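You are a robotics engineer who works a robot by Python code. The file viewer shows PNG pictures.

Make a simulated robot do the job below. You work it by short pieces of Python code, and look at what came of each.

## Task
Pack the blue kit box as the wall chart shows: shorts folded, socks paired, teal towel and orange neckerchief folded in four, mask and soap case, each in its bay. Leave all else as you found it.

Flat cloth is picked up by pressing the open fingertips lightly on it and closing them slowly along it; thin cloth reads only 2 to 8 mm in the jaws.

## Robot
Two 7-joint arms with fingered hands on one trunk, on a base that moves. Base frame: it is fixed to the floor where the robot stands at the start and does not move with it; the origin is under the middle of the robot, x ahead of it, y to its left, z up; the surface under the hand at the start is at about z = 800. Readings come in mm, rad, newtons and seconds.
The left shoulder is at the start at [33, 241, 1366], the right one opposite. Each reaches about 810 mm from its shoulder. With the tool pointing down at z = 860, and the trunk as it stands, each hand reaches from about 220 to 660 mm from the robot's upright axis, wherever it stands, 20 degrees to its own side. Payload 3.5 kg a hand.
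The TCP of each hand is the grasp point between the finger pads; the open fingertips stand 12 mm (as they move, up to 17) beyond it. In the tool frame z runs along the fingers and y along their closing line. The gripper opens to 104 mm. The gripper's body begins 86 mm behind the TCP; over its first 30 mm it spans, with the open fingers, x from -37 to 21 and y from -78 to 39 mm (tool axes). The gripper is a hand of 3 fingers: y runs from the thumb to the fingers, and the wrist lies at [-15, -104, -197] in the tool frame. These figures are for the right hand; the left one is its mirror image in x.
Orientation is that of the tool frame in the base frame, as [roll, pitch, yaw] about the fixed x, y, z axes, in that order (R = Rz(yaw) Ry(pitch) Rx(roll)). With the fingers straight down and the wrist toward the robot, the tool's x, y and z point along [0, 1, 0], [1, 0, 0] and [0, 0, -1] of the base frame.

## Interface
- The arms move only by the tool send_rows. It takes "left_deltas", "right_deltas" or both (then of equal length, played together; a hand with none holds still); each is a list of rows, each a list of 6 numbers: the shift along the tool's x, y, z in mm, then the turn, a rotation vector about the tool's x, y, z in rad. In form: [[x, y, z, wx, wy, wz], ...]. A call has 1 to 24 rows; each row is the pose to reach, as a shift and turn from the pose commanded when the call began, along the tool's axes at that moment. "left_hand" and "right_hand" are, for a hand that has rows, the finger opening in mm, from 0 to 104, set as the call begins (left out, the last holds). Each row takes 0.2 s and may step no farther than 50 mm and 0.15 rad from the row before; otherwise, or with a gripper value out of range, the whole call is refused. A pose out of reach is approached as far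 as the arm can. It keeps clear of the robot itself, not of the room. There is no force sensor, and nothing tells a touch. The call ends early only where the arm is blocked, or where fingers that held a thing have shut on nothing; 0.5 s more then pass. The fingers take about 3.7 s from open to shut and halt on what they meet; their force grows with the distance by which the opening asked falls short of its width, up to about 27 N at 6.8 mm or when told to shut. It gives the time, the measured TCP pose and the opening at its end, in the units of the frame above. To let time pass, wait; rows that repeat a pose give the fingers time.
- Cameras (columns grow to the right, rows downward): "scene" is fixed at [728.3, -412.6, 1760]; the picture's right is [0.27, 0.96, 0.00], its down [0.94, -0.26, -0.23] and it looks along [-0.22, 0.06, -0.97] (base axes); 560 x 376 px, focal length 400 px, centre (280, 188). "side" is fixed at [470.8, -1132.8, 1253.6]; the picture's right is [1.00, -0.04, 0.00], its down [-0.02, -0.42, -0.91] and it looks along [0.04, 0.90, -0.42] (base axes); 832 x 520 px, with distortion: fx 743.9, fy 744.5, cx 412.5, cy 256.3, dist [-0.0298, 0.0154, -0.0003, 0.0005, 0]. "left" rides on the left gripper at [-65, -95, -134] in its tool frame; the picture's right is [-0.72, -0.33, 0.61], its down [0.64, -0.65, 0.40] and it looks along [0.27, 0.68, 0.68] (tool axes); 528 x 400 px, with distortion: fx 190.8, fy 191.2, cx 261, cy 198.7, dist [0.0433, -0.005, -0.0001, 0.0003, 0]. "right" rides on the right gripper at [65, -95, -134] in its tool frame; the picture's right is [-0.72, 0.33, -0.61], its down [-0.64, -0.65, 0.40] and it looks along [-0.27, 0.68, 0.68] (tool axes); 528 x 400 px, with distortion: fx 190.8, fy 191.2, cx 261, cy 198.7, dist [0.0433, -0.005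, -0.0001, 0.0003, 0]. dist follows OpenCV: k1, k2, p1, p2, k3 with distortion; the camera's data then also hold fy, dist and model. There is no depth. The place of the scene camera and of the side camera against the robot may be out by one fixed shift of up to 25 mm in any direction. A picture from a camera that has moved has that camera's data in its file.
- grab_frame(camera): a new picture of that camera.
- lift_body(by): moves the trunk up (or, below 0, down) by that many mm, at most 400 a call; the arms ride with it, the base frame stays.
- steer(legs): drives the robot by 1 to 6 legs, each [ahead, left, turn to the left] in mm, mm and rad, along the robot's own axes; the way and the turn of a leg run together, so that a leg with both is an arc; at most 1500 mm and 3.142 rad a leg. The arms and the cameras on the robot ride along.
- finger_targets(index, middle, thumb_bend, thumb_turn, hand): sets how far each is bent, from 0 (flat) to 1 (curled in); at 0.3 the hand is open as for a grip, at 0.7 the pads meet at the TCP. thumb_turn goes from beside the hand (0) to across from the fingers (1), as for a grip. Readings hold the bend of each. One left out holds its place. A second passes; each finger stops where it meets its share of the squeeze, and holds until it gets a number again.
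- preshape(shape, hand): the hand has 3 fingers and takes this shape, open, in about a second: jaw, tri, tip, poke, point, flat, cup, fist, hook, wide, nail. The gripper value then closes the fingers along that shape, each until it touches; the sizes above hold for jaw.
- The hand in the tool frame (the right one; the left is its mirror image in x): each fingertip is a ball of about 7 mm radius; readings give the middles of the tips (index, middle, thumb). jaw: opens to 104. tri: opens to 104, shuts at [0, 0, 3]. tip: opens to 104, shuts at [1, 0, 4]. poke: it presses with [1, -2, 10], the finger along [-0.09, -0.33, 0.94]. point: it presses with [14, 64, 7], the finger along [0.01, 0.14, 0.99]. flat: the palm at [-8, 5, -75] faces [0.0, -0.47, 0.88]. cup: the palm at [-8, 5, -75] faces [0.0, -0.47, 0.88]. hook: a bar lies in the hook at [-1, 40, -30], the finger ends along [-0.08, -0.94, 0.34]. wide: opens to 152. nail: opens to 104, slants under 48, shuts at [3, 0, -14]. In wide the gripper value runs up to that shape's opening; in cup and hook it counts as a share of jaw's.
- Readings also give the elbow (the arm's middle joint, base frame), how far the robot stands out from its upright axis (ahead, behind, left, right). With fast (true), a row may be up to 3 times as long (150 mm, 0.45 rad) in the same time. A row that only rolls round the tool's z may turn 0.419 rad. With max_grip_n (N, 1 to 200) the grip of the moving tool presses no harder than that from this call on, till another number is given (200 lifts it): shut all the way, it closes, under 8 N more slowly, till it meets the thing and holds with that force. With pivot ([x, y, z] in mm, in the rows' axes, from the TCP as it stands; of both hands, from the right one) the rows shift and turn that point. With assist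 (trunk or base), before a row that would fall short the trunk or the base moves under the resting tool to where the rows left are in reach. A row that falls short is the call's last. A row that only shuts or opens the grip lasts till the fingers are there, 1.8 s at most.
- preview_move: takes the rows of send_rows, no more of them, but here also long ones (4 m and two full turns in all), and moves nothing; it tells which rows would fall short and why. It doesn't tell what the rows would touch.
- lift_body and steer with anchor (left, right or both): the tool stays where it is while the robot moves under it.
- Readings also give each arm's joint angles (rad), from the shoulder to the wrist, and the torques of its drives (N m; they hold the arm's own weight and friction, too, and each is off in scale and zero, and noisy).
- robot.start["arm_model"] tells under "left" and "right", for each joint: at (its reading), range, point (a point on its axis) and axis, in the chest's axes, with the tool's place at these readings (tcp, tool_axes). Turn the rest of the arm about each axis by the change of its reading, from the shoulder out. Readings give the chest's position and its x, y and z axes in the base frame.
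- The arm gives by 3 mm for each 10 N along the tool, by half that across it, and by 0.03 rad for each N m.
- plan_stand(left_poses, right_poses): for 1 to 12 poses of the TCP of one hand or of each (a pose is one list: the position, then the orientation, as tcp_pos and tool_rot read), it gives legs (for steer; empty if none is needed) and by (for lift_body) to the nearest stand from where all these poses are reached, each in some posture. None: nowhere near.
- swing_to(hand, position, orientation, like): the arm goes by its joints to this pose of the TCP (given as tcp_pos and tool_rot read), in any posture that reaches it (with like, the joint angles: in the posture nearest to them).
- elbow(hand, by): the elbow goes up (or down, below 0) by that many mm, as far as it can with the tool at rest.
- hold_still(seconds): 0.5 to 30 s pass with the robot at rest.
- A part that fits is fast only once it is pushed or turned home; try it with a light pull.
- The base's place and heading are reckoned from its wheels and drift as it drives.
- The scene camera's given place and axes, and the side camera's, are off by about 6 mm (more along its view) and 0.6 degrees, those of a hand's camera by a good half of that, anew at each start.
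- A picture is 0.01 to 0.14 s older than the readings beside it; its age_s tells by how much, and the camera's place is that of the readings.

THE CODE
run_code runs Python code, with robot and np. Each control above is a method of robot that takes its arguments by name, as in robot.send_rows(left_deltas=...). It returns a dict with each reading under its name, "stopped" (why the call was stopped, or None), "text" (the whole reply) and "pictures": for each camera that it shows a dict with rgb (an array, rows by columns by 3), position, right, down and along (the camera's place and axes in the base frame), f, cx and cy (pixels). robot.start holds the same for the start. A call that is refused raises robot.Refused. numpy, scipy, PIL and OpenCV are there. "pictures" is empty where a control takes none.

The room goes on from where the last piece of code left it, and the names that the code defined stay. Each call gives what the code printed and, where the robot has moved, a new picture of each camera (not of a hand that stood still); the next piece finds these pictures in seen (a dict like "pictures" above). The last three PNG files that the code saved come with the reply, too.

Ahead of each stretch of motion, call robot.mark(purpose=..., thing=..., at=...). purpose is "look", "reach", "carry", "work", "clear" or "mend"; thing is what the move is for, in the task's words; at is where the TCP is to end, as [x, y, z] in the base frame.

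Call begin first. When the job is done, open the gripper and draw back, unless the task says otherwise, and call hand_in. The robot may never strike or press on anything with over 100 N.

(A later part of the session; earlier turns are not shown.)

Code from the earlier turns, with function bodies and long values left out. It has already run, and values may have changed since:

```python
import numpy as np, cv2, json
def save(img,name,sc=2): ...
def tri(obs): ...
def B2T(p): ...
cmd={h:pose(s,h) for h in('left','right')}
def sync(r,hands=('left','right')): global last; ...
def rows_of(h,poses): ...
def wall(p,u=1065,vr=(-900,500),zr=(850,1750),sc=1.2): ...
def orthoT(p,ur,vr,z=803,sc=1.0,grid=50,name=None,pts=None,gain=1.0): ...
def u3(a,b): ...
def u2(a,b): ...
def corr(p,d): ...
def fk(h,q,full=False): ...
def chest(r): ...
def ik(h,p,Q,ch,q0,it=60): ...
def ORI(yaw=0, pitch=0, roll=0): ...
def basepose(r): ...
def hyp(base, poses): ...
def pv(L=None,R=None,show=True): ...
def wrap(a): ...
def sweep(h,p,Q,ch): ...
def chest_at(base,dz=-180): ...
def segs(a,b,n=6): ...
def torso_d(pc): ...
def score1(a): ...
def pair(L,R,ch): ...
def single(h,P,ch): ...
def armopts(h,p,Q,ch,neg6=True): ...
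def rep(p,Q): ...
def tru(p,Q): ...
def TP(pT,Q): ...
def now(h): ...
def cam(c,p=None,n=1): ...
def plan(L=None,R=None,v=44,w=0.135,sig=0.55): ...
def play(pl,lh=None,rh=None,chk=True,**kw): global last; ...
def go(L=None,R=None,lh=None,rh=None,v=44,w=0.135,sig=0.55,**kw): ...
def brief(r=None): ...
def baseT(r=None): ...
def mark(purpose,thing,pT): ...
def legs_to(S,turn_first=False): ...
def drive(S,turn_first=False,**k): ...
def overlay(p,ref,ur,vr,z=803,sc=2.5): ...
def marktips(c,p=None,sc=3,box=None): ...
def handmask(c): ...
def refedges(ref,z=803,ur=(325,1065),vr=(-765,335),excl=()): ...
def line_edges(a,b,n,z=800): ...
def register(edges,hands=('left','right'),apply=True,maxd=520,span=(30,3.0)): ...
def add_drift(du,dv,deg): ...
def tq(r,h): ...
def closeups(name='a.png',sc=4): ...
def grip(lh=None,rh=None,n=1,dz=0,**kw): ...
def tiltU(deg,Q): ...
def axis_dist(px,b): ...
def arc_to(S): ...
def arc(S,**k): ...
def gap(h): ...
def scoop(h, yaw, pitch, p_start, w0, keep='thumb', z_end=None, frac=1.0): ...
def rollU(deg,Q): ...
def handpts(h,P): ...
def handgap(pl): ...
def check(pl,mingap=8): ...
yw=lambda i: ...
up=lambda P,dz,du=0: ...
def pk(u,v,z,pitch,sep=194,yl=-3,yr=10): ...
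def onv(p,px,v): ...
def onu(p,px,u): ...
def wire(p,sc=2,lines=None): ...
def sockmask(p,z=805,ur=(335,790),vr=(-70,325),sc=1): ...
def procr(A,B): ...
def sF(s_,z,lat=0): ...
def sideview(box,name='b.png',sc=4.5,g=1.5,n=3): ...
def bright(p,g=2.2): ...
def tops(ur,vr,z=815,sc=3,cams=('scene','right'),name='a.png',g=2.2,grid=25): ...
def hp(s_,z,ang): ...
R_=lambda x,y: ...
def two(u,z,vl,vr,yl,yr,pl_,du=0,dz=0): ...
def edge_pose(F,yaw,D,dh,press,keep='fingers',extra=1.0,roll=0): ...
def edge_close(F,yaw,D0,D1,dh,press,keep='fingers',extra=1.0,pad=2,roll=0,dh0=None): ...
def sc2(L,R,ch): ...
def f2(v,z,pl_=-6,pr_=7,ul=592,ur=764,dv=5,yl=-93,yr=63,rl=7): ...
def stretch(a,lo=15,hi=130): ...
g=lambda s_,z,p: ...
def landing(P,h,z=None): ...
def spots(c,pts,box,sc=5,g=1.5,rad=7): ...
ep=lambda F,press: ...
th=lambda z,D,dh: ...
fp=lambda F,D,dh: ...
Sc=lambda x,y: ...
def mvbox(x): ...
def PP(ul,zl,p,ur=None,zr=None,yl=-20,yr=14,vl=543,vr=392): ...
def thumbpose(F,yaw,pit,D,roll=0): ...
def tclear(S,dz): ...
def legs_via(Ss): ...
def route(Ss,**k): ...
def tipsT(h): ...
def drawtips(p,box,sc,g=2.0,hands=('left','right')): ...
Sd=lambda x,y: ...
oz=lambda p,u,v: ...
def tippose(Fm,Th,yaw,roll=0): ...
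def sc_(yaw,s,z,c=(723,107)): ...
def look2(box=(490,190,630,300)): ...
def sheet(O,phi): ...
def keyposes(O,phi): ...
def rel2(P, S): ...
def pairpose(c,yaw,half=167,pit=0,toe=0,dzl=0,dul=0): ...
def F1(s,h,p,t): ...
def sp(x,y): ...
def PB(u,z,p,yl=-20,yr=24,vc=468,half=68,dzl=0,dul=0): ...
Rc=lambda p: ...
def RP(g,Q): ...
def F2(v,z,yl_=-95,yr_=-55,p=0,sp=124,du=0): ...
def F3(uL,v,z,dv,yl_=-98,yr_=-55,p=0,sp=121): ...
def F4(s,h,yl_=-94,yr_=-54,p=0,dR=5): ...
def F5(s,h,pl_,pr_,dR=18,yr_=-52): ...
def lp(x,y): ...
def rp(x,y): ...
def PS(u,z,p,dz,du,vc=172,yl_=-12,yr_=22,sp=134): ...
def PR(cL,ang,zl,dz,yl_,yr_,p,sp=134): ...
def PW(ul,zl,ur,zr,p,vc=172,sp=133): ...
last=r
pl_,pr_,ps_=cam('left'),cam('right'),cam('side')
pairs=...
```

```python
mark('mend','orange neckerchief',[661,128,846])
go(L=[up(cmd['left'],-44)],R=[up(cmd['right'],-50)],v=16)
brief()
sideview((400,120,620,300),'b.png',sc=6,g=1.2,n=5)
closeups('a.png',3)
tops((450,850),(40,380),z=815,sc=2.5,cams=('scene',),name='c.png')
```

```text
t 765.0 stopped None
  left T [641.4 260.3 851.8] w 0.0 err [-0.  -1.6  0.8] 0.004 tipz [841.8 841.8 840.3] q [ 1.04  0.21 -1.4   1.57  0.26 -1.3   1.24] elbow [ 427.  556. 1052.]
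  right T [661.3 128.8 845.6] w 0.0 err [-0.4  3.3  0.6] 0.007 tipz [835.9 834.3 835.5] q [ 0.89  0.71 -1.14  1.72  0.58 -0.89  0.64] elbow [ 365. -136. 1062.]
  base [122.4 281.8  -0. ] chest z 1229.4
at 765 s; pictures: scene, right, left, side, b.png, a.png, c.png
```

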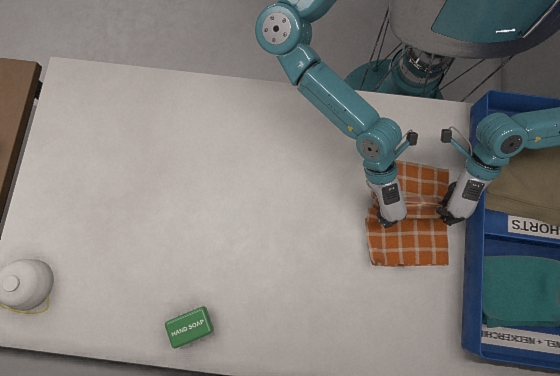

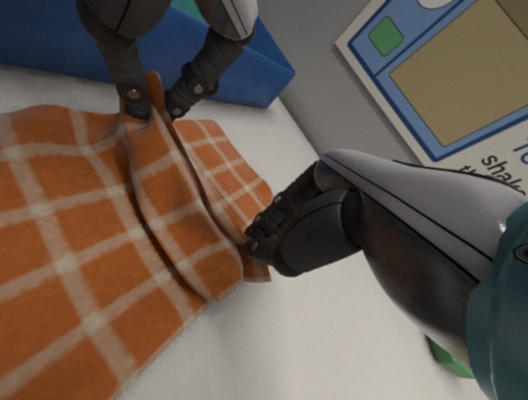

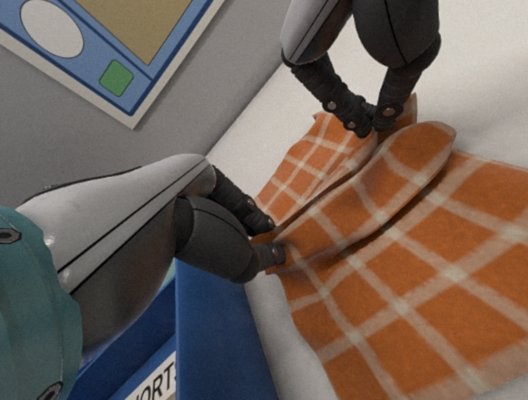

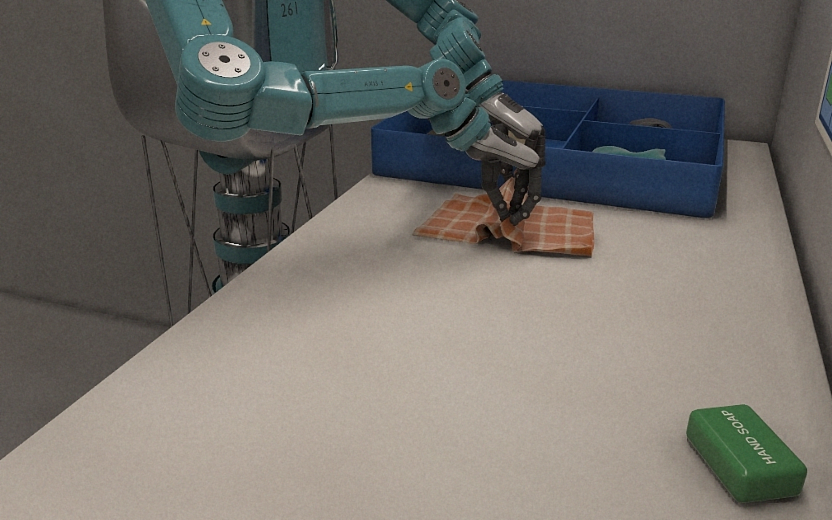

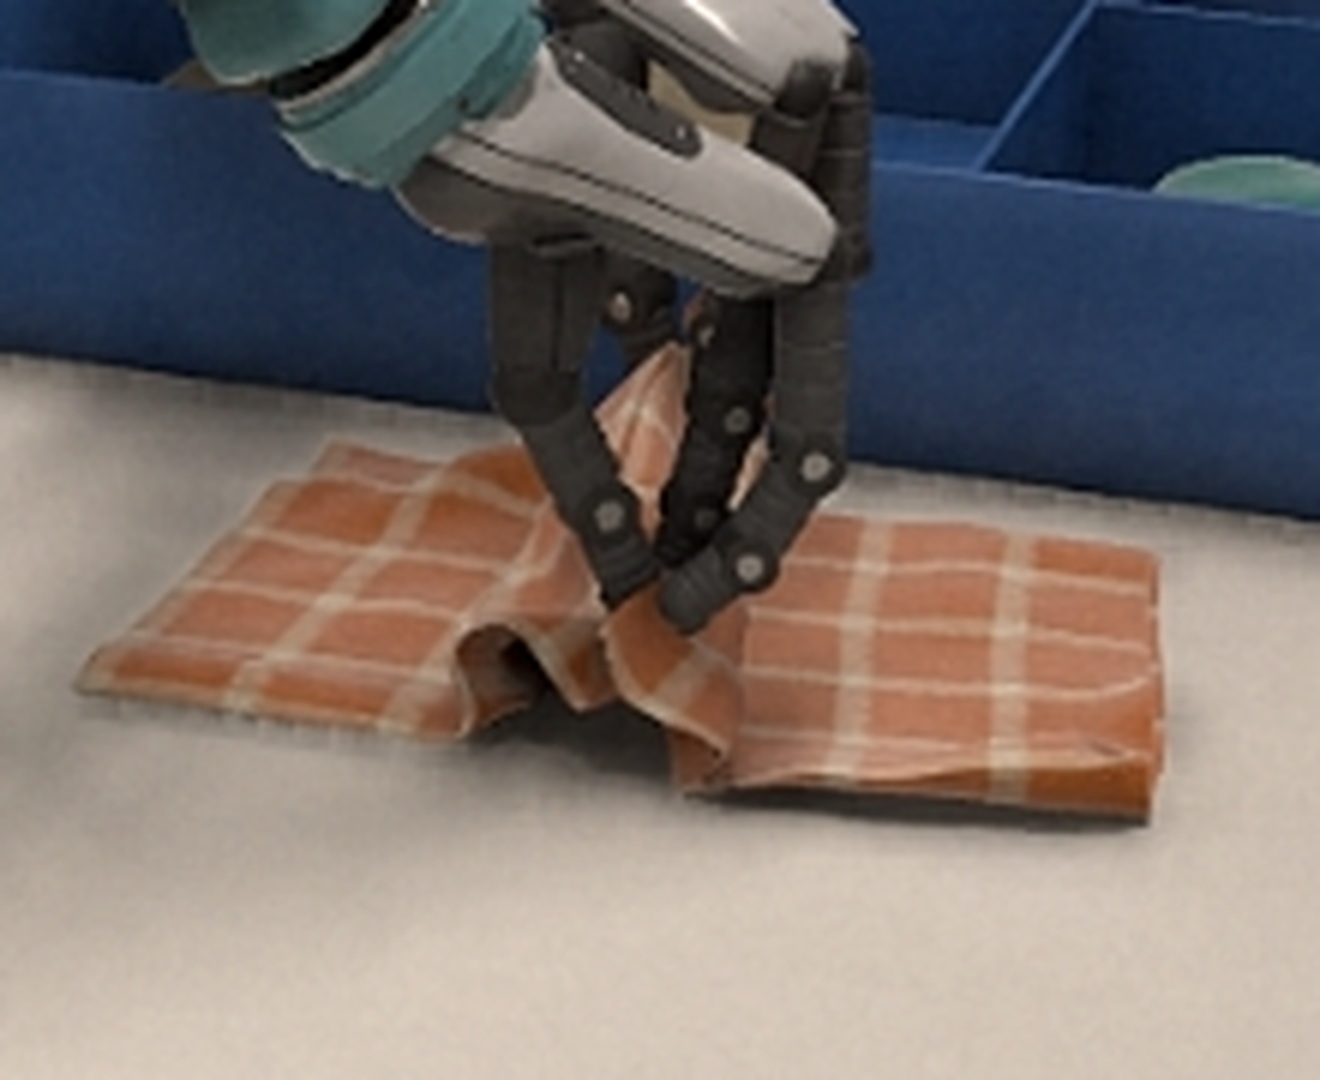

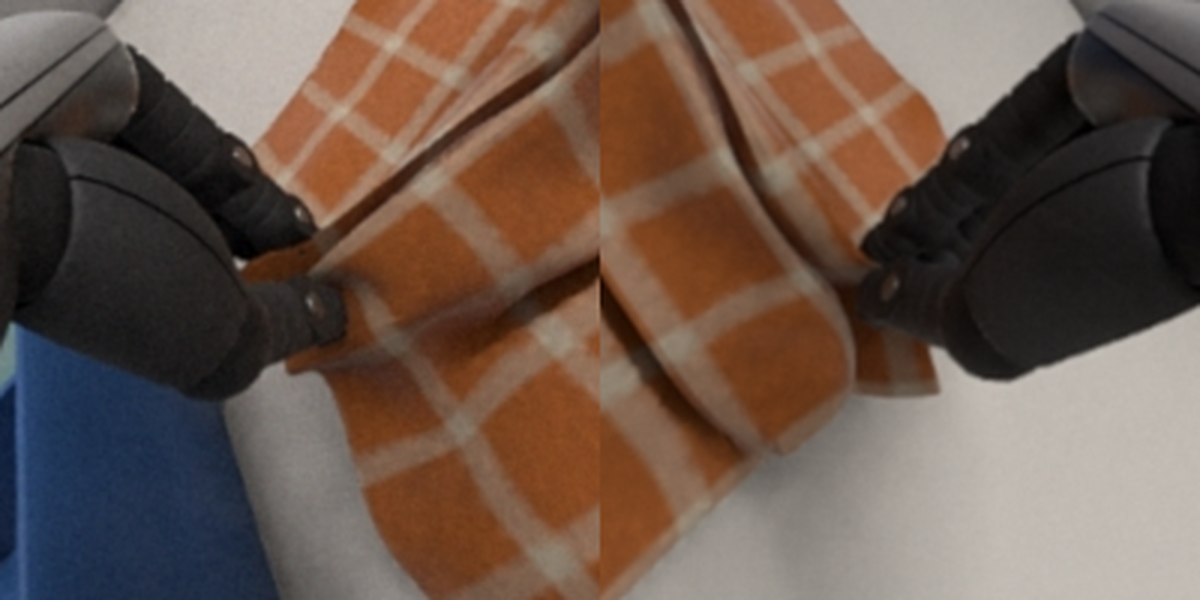

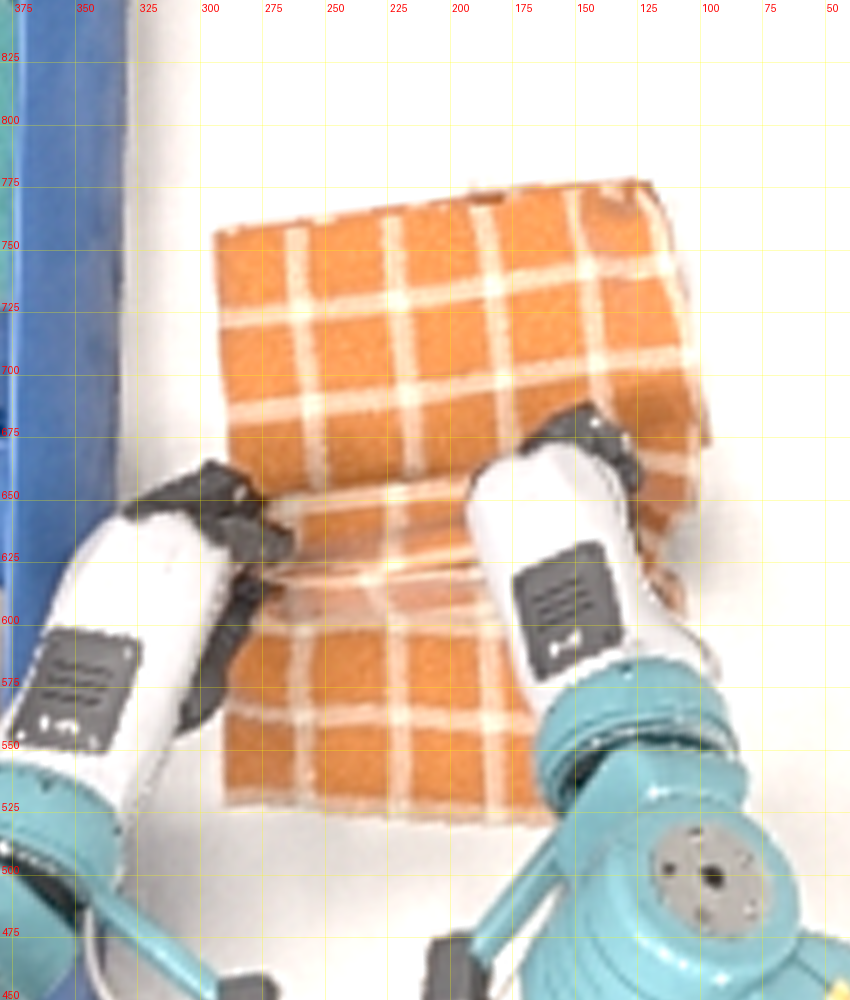

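```python
pl_,pr_,ps_=cam('left',n=3),cam('right',n=3),cam('side',n=3)
save(bright(pr_,1.3)['rgb'][120:340,100:340],'a.png',5)
save(bright(pl_,1.3)['rgb'][60:280,280:528],'c.png',5)
for yl_,yr_,v_ in [(-8.5,23.5,134),(-14,18,132),(-16,16,130),(-18,16,134)]:
    print(yl_,yr_,v_,handgap({'left':[TP([641,261,851],ORI(yl_,5))],'right':[TP([646,v_,828],ORI(yr_,0))]}))
```

```text
-8.5 23.5 134 [18.83924508]
-14 18 132 [22.33889229]
-16 16 130 [25.11214812]
-18 16 134 [25.58482487]
at 765 s; pictures: a.png, c.png
```

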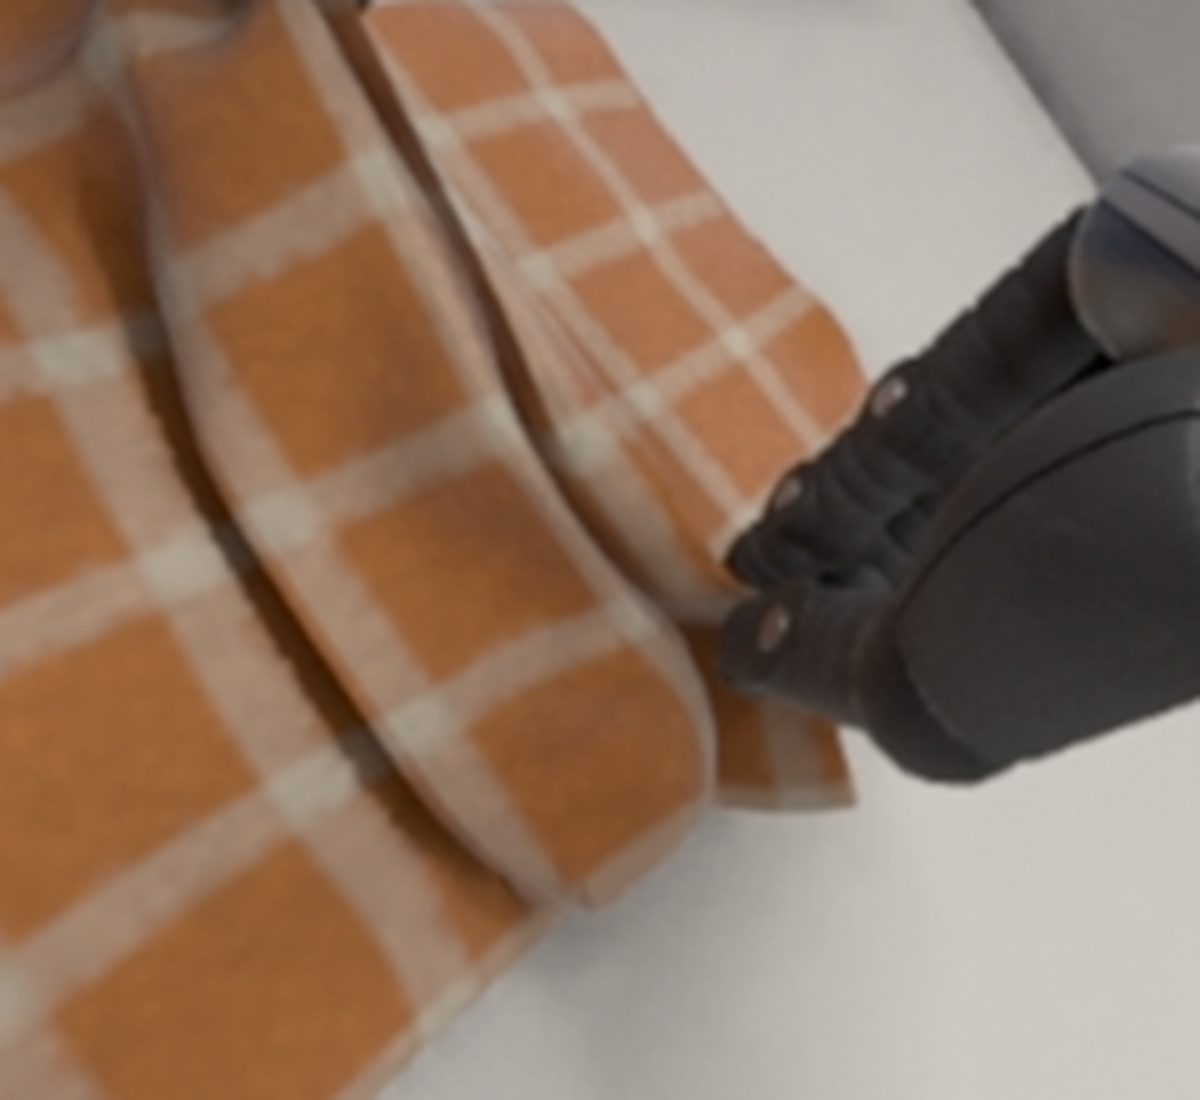

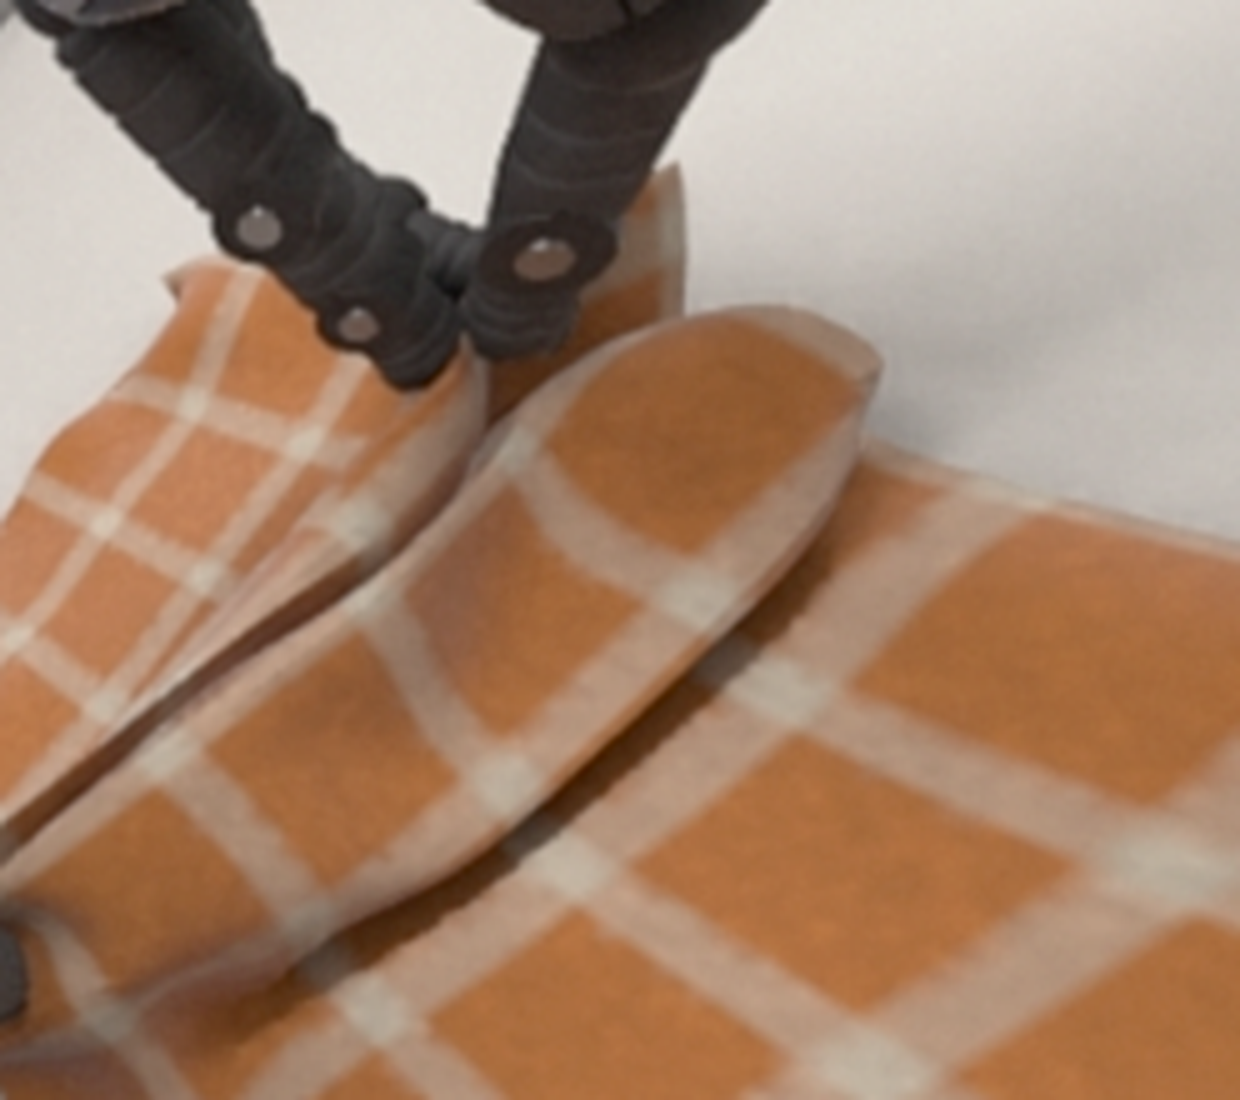

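```python
mark('mend','orange neckerchief',[638,134,848])
P0=cmd['right']; P1=TP([657,130,853],ORI(23,4)); P2=TP([638,134,850],ORI(21,0))
pl=plan(R=[up(P0,1),P1,P2],v=[0.4,2.2,2.4],sig=0.6)
print(len(pl['right']),handgap(pl).round())
play(pl,rh=82); brief()
sideview((400,120,620,300),'b.png',sc=6,g=1.2,n=5)
pl_,pr_=cam('left',n=3),cam('right',n=3)
save(bright(pr_,1.3)['rgb'][100:340,100:360],'a.png',4)
save(bright(pl_,1.3)['rgb'][40:280,260:528],'c.png',4)
print(tipsT('right'))
```

```text
17 [32. 32. 32. 31. 29. 28. 26. 25. 23. 22. 20. 19. 17. 16. 15. 14. 13.]
t 769.4 stopped None
  left T [641.5 262.  851.2] w 0.0 err [0.1 0.  0.2] 0.002 tipz [841.2 841.2 839.7] q [ 1.04  0.21 -1.4   1.57  0.26 -1.3   1.24] elbow [ 427.  558. 1052.]
  right T [638.8 134.  849.7] w 81.0 err [ 0.8  0.  -0.3] 0.0 tipz [838.6 838.8 839.3] q [ 0.9   0.7  -1.14  1.79  0.59 -1.06  0.7 ] elbow [ 368. -133. 1061.]
  base [122.4 281.8  -0. ] chest z 1229.4
[[682.14433736 156.83332003 845.61979738]
 [688.19132181 140.51664109 845.81971589]
 [593.26565881 116.30080808 846.28008104]]
at 771 s; pictures: scene, right, side, b.png, a.png, c.png
```

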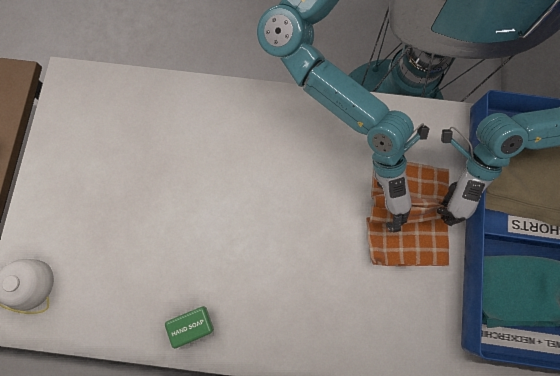

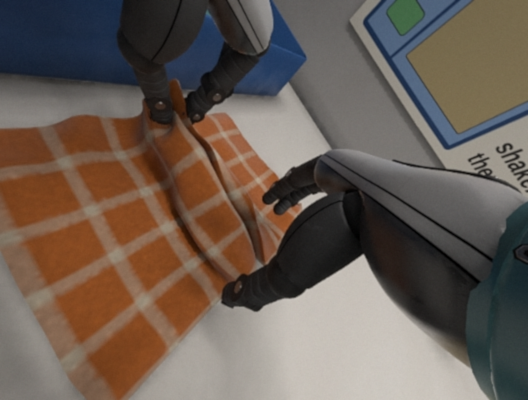

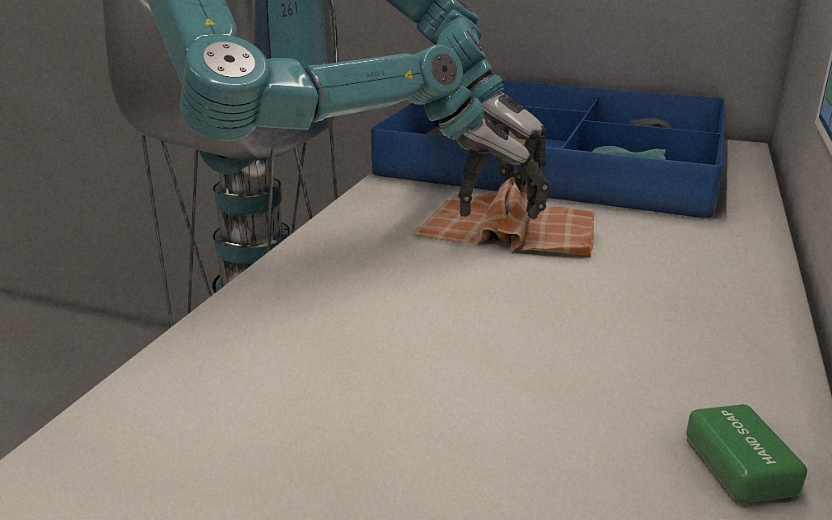

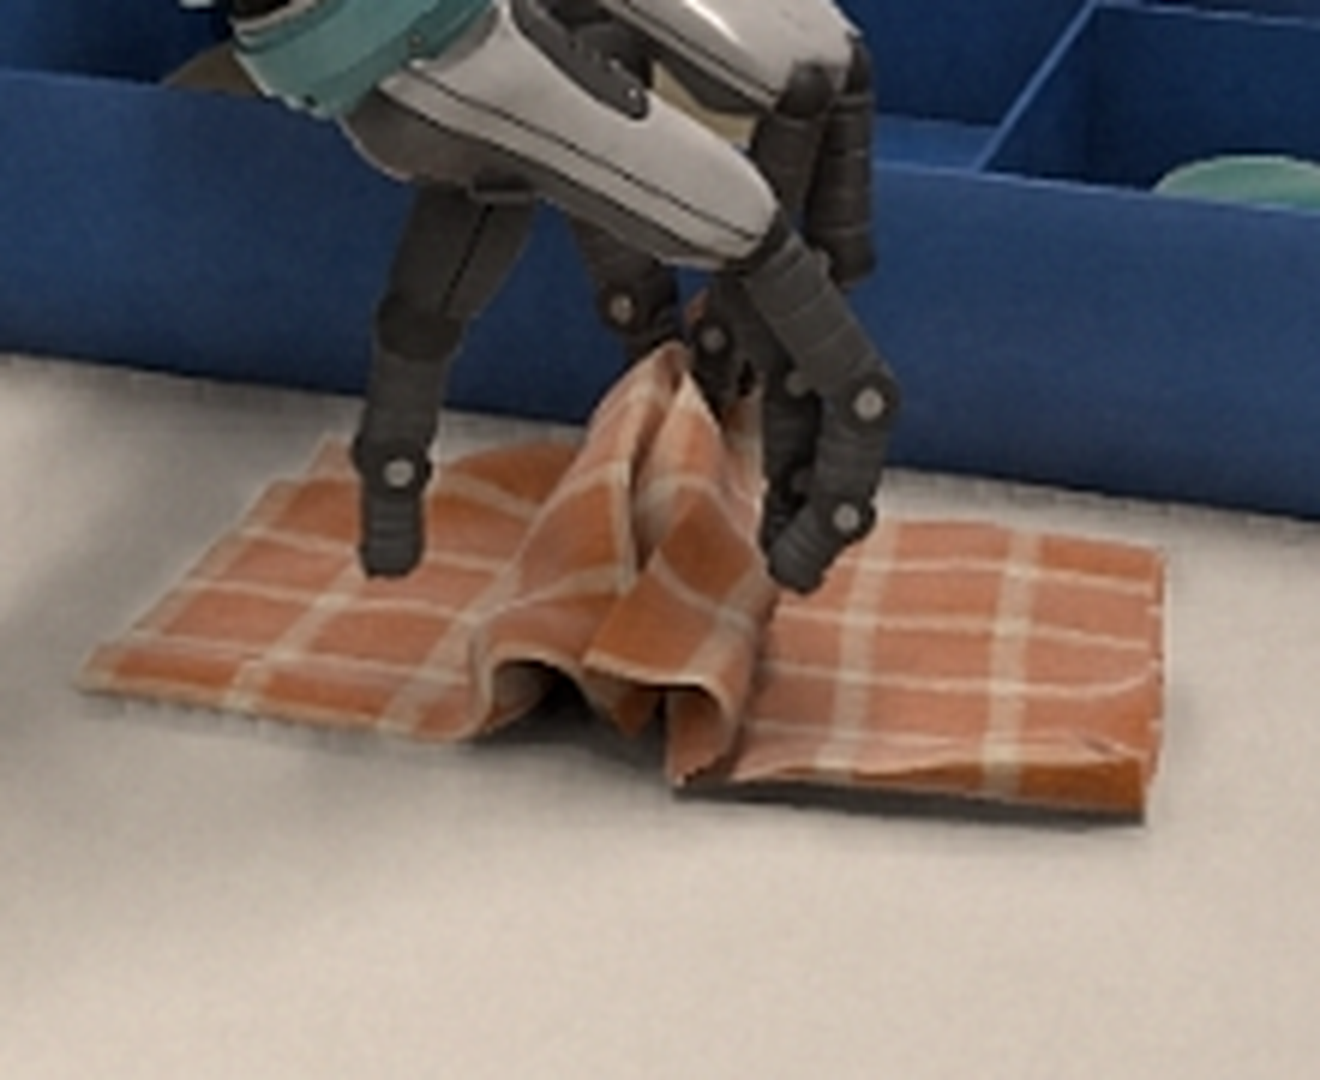

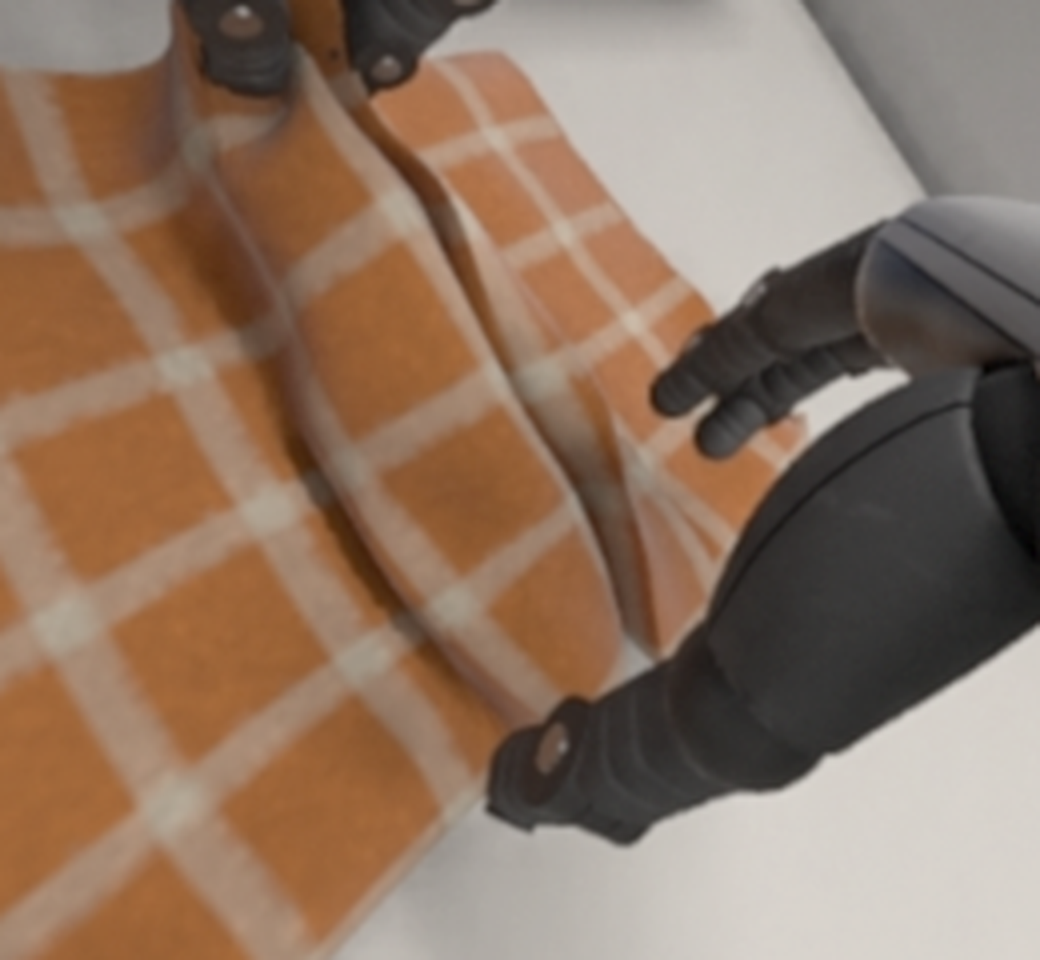

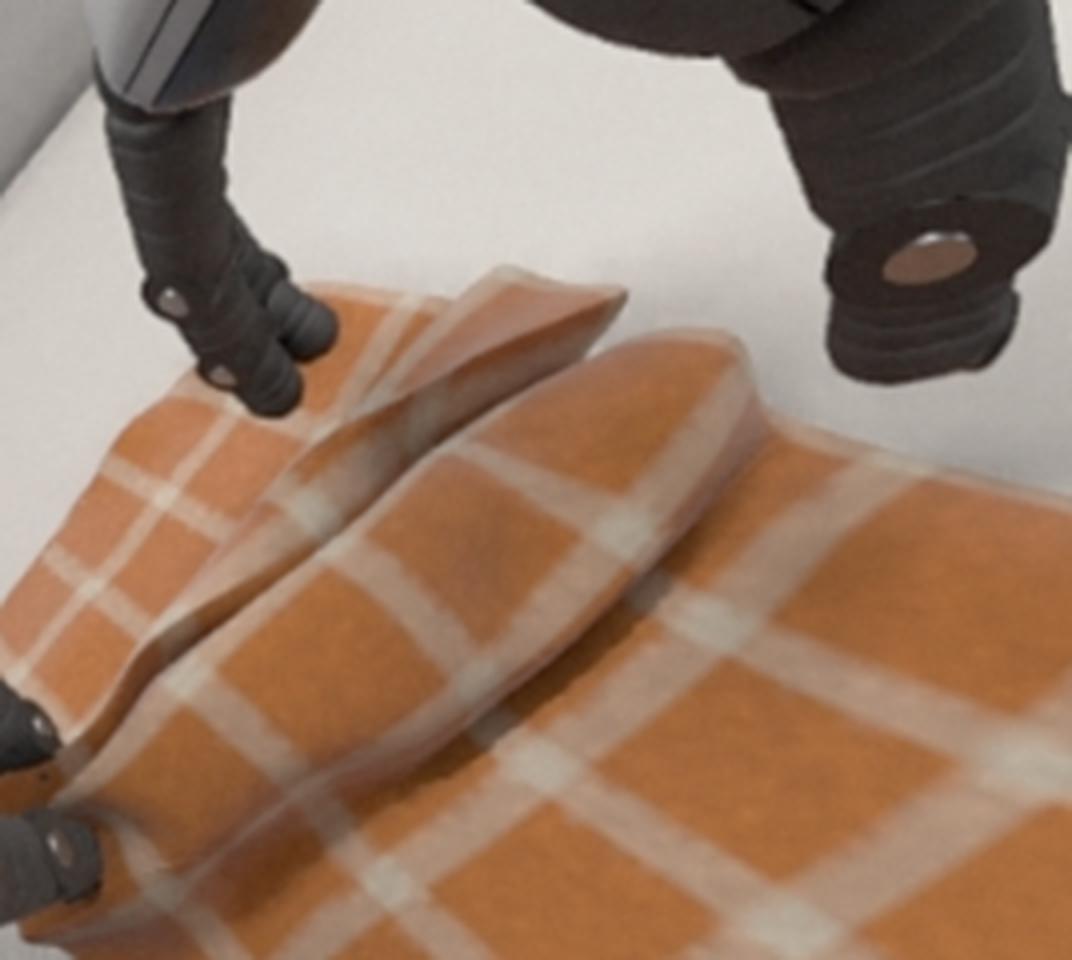

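```python
mark('mend','orange neckerchief',[642,135,821])
P1=TP([642,135,820.5],ORI(21,-4))
pl=plan(R=[P1],v=9,sig=0.6); print(len(pl['right']),handgap(pl).round())
play(pl,rh=88); print(tipsT('right'))
sideview((400,120,620,300),'b.png',sc=6,g=1.2,n=5)
pl_,pr_=cam('left',n=3),cam('right',n=3)
save(bright(pr_,1.3)['rgb'][100:340,100:360],'a.png',4)
save(bright(pl_,1.3)['rgb'][40:280,260:528],'c.png',4)
```

```text
5 [13. 11. 11. 12. 12.]
[[687.76202585 158.34033782 813.86761224]
 [692.84973168 142.08398907 812.83981138]
 [594.95136888 115.54921626 820.57521003]]
at 773 s; pictures: scene, right, side, b.png, a.png, c.png
```

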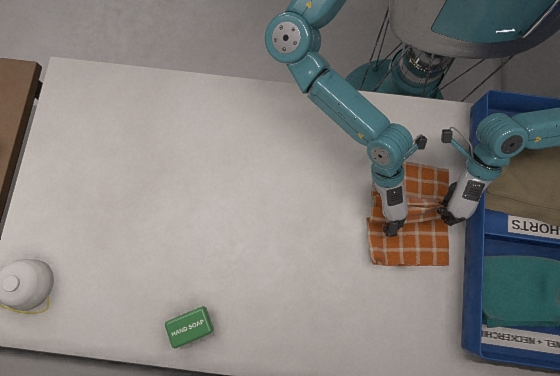

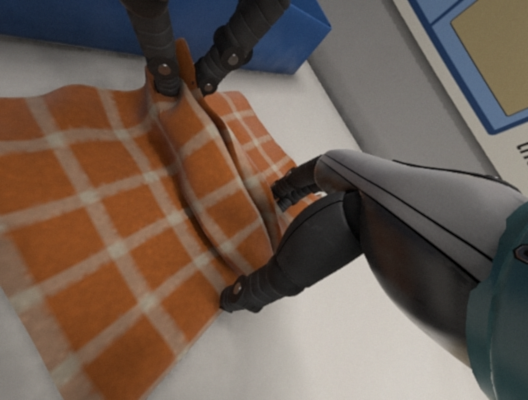

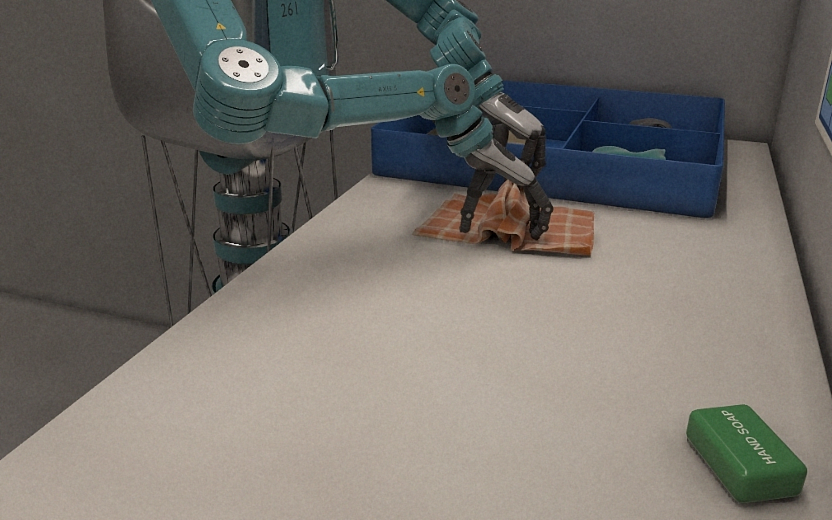

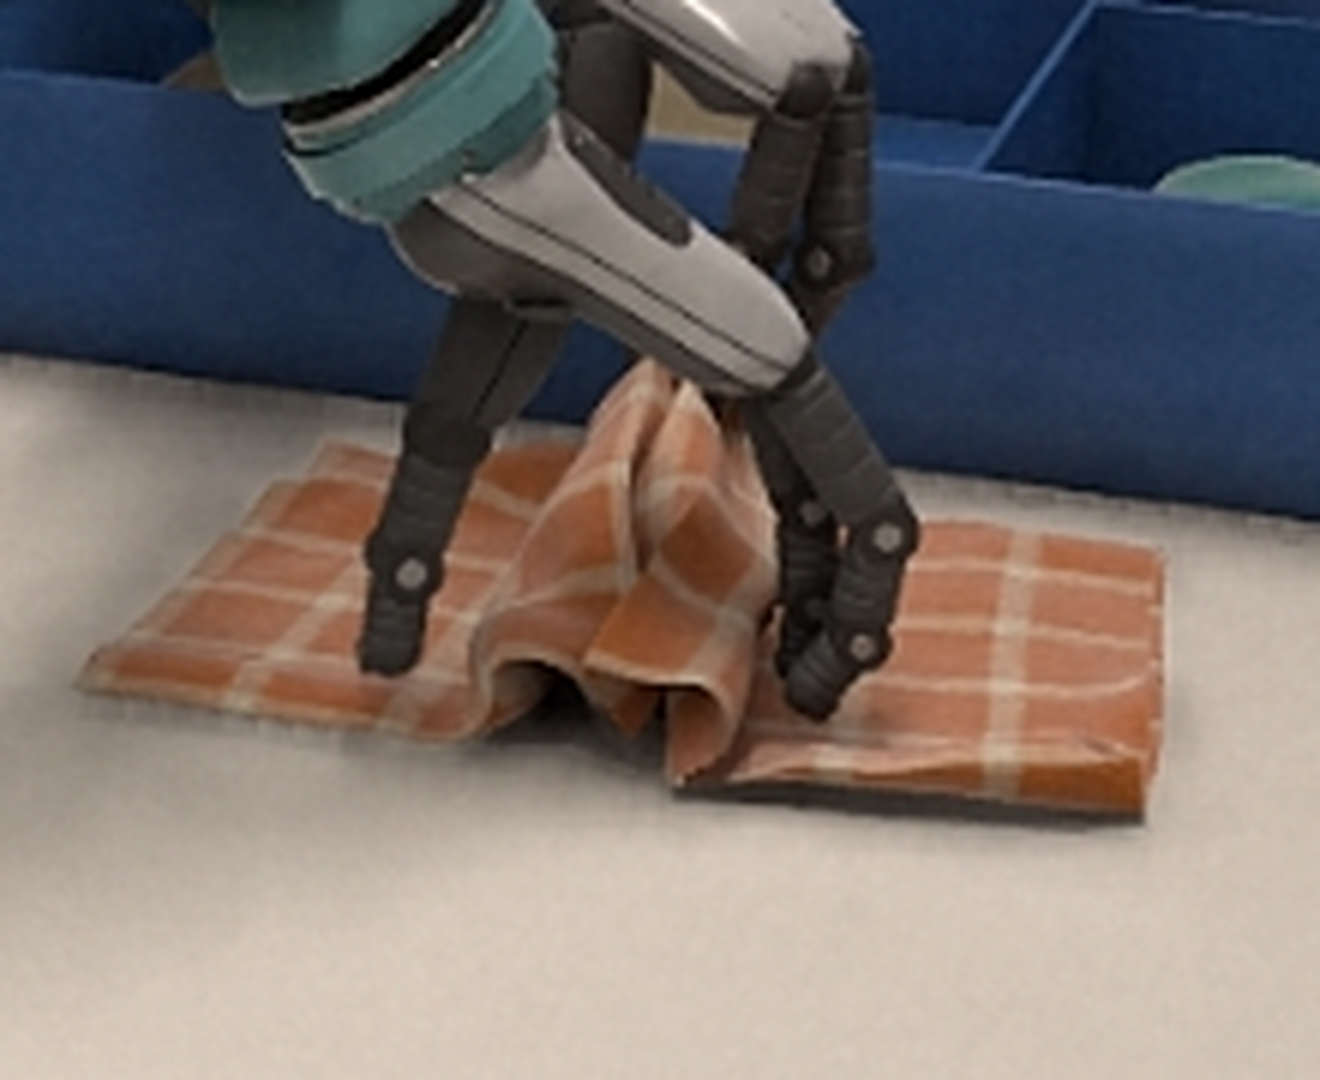

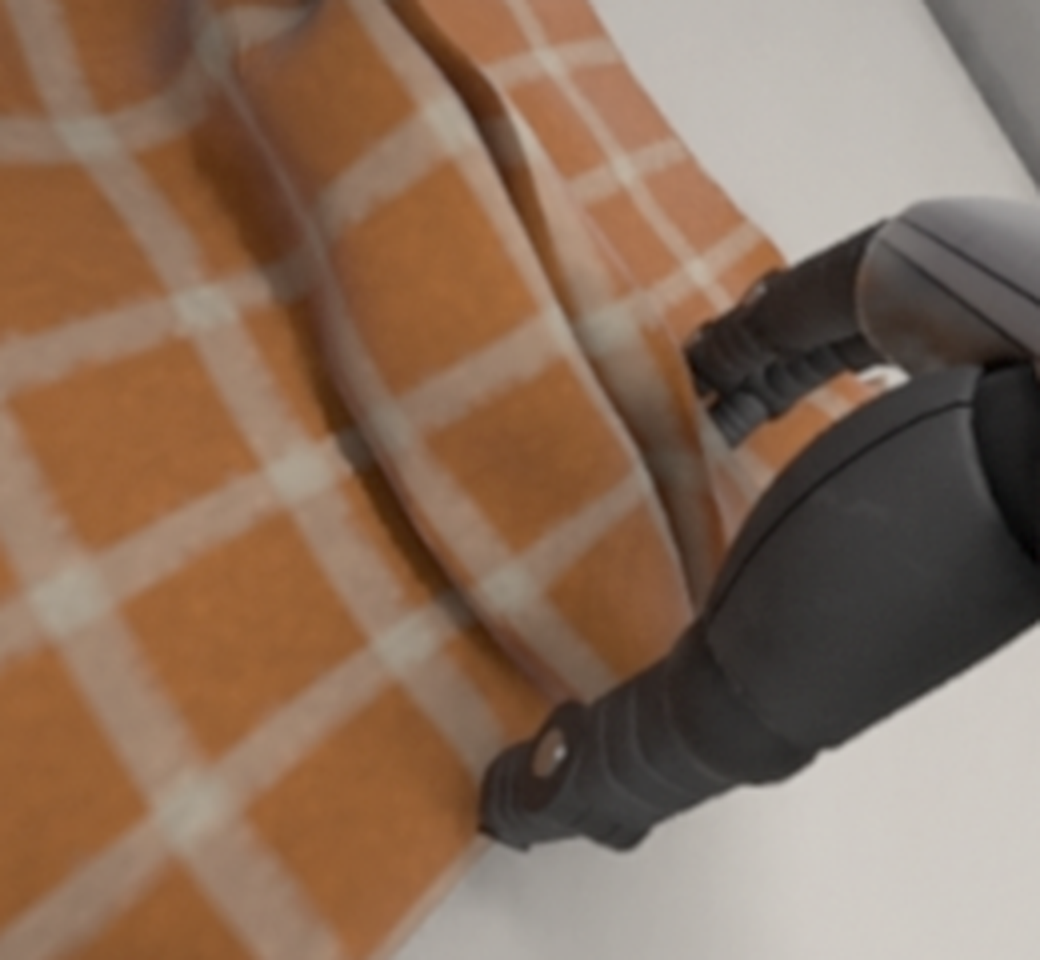

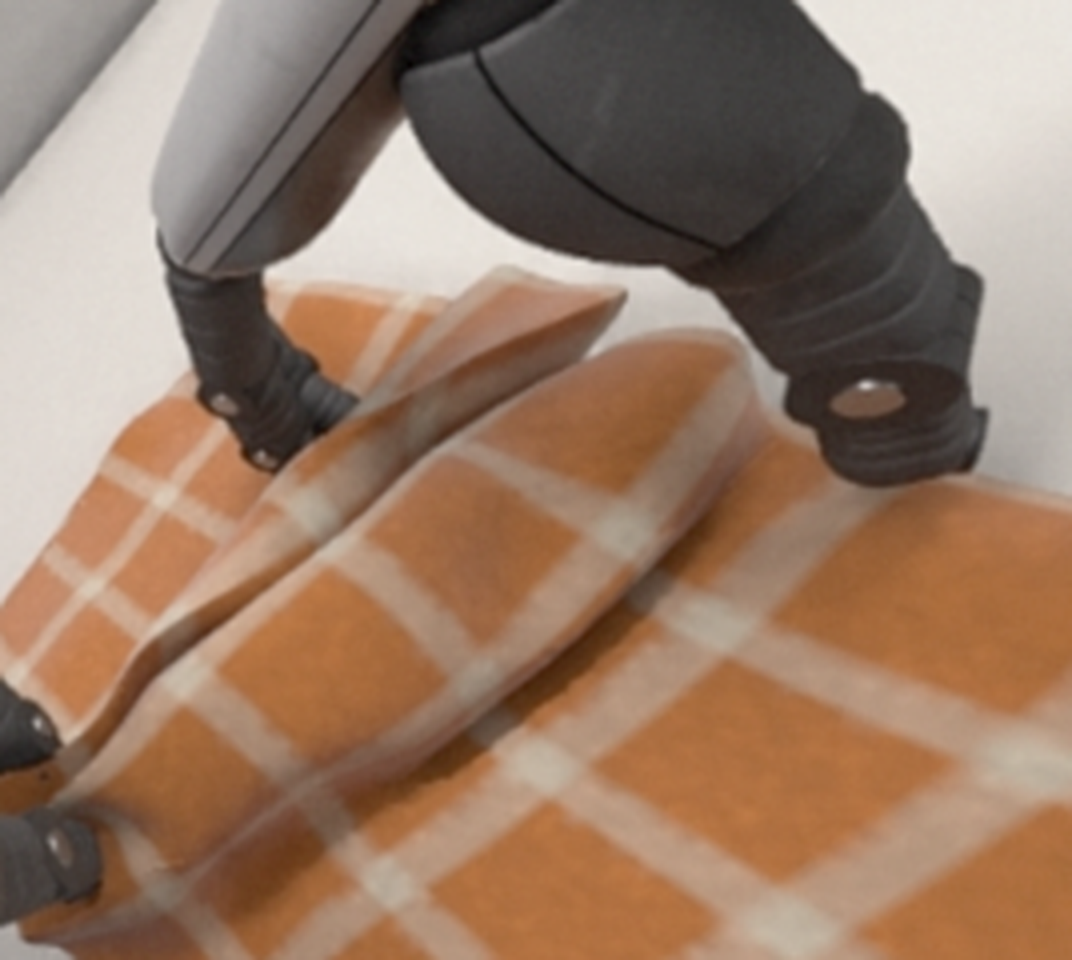

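```python
play(plan(R=[TP([642,136,821.5],ORI(21,-3))],v=0.2,sig=0.5),rh=26)
if last['right_opening']>29 if 'right_opening' in last else False: pass
brief(); print(tipsT('right'))
sideview((400,120,620,300),'b.png',sc=6,g=1.2,n=5)
pl_,pr_=cam('left',n=3),cam('right',n=3)
save(bright(pr_,1.3)['rgb'][100:340,100:360],'a.png',4)
save(bright(pl_,1.3)['rgb'][40:280,260:528],'c.png',4)
```

```text
t 775.8 stopped None
  left T [641.5 262.  851.2] w 0.0 err [0.1 0.  0.2] 0.002 tipz [841.2 841.2 839.7] q [ 1.04  0.21 -1.4   1.57  0.26 -1.3   1.24] elbow [ 427.  558. 1052.]
  right T [642.5 136.2 821.4] w 10.9 err [ 0.5  0.2 -0.1] 0.003 tipz [809.4 811.9 813.3] q [ 0.9   0.64 -1.16  1.68  0.6  -1.03  0.66] elbow [ 374. -118. 1053.]
  base [122.4 281.8  -0. ] chest z 1229.4
[[648.77970097 145.08946669 816.41716929]
 [654.78016405 129.51250391 818.86924463]
 [627.64398335 130.5647958  820.30115902]]
at 776 s; pictures: scene, right, side, b.png, a.png, c.png
```

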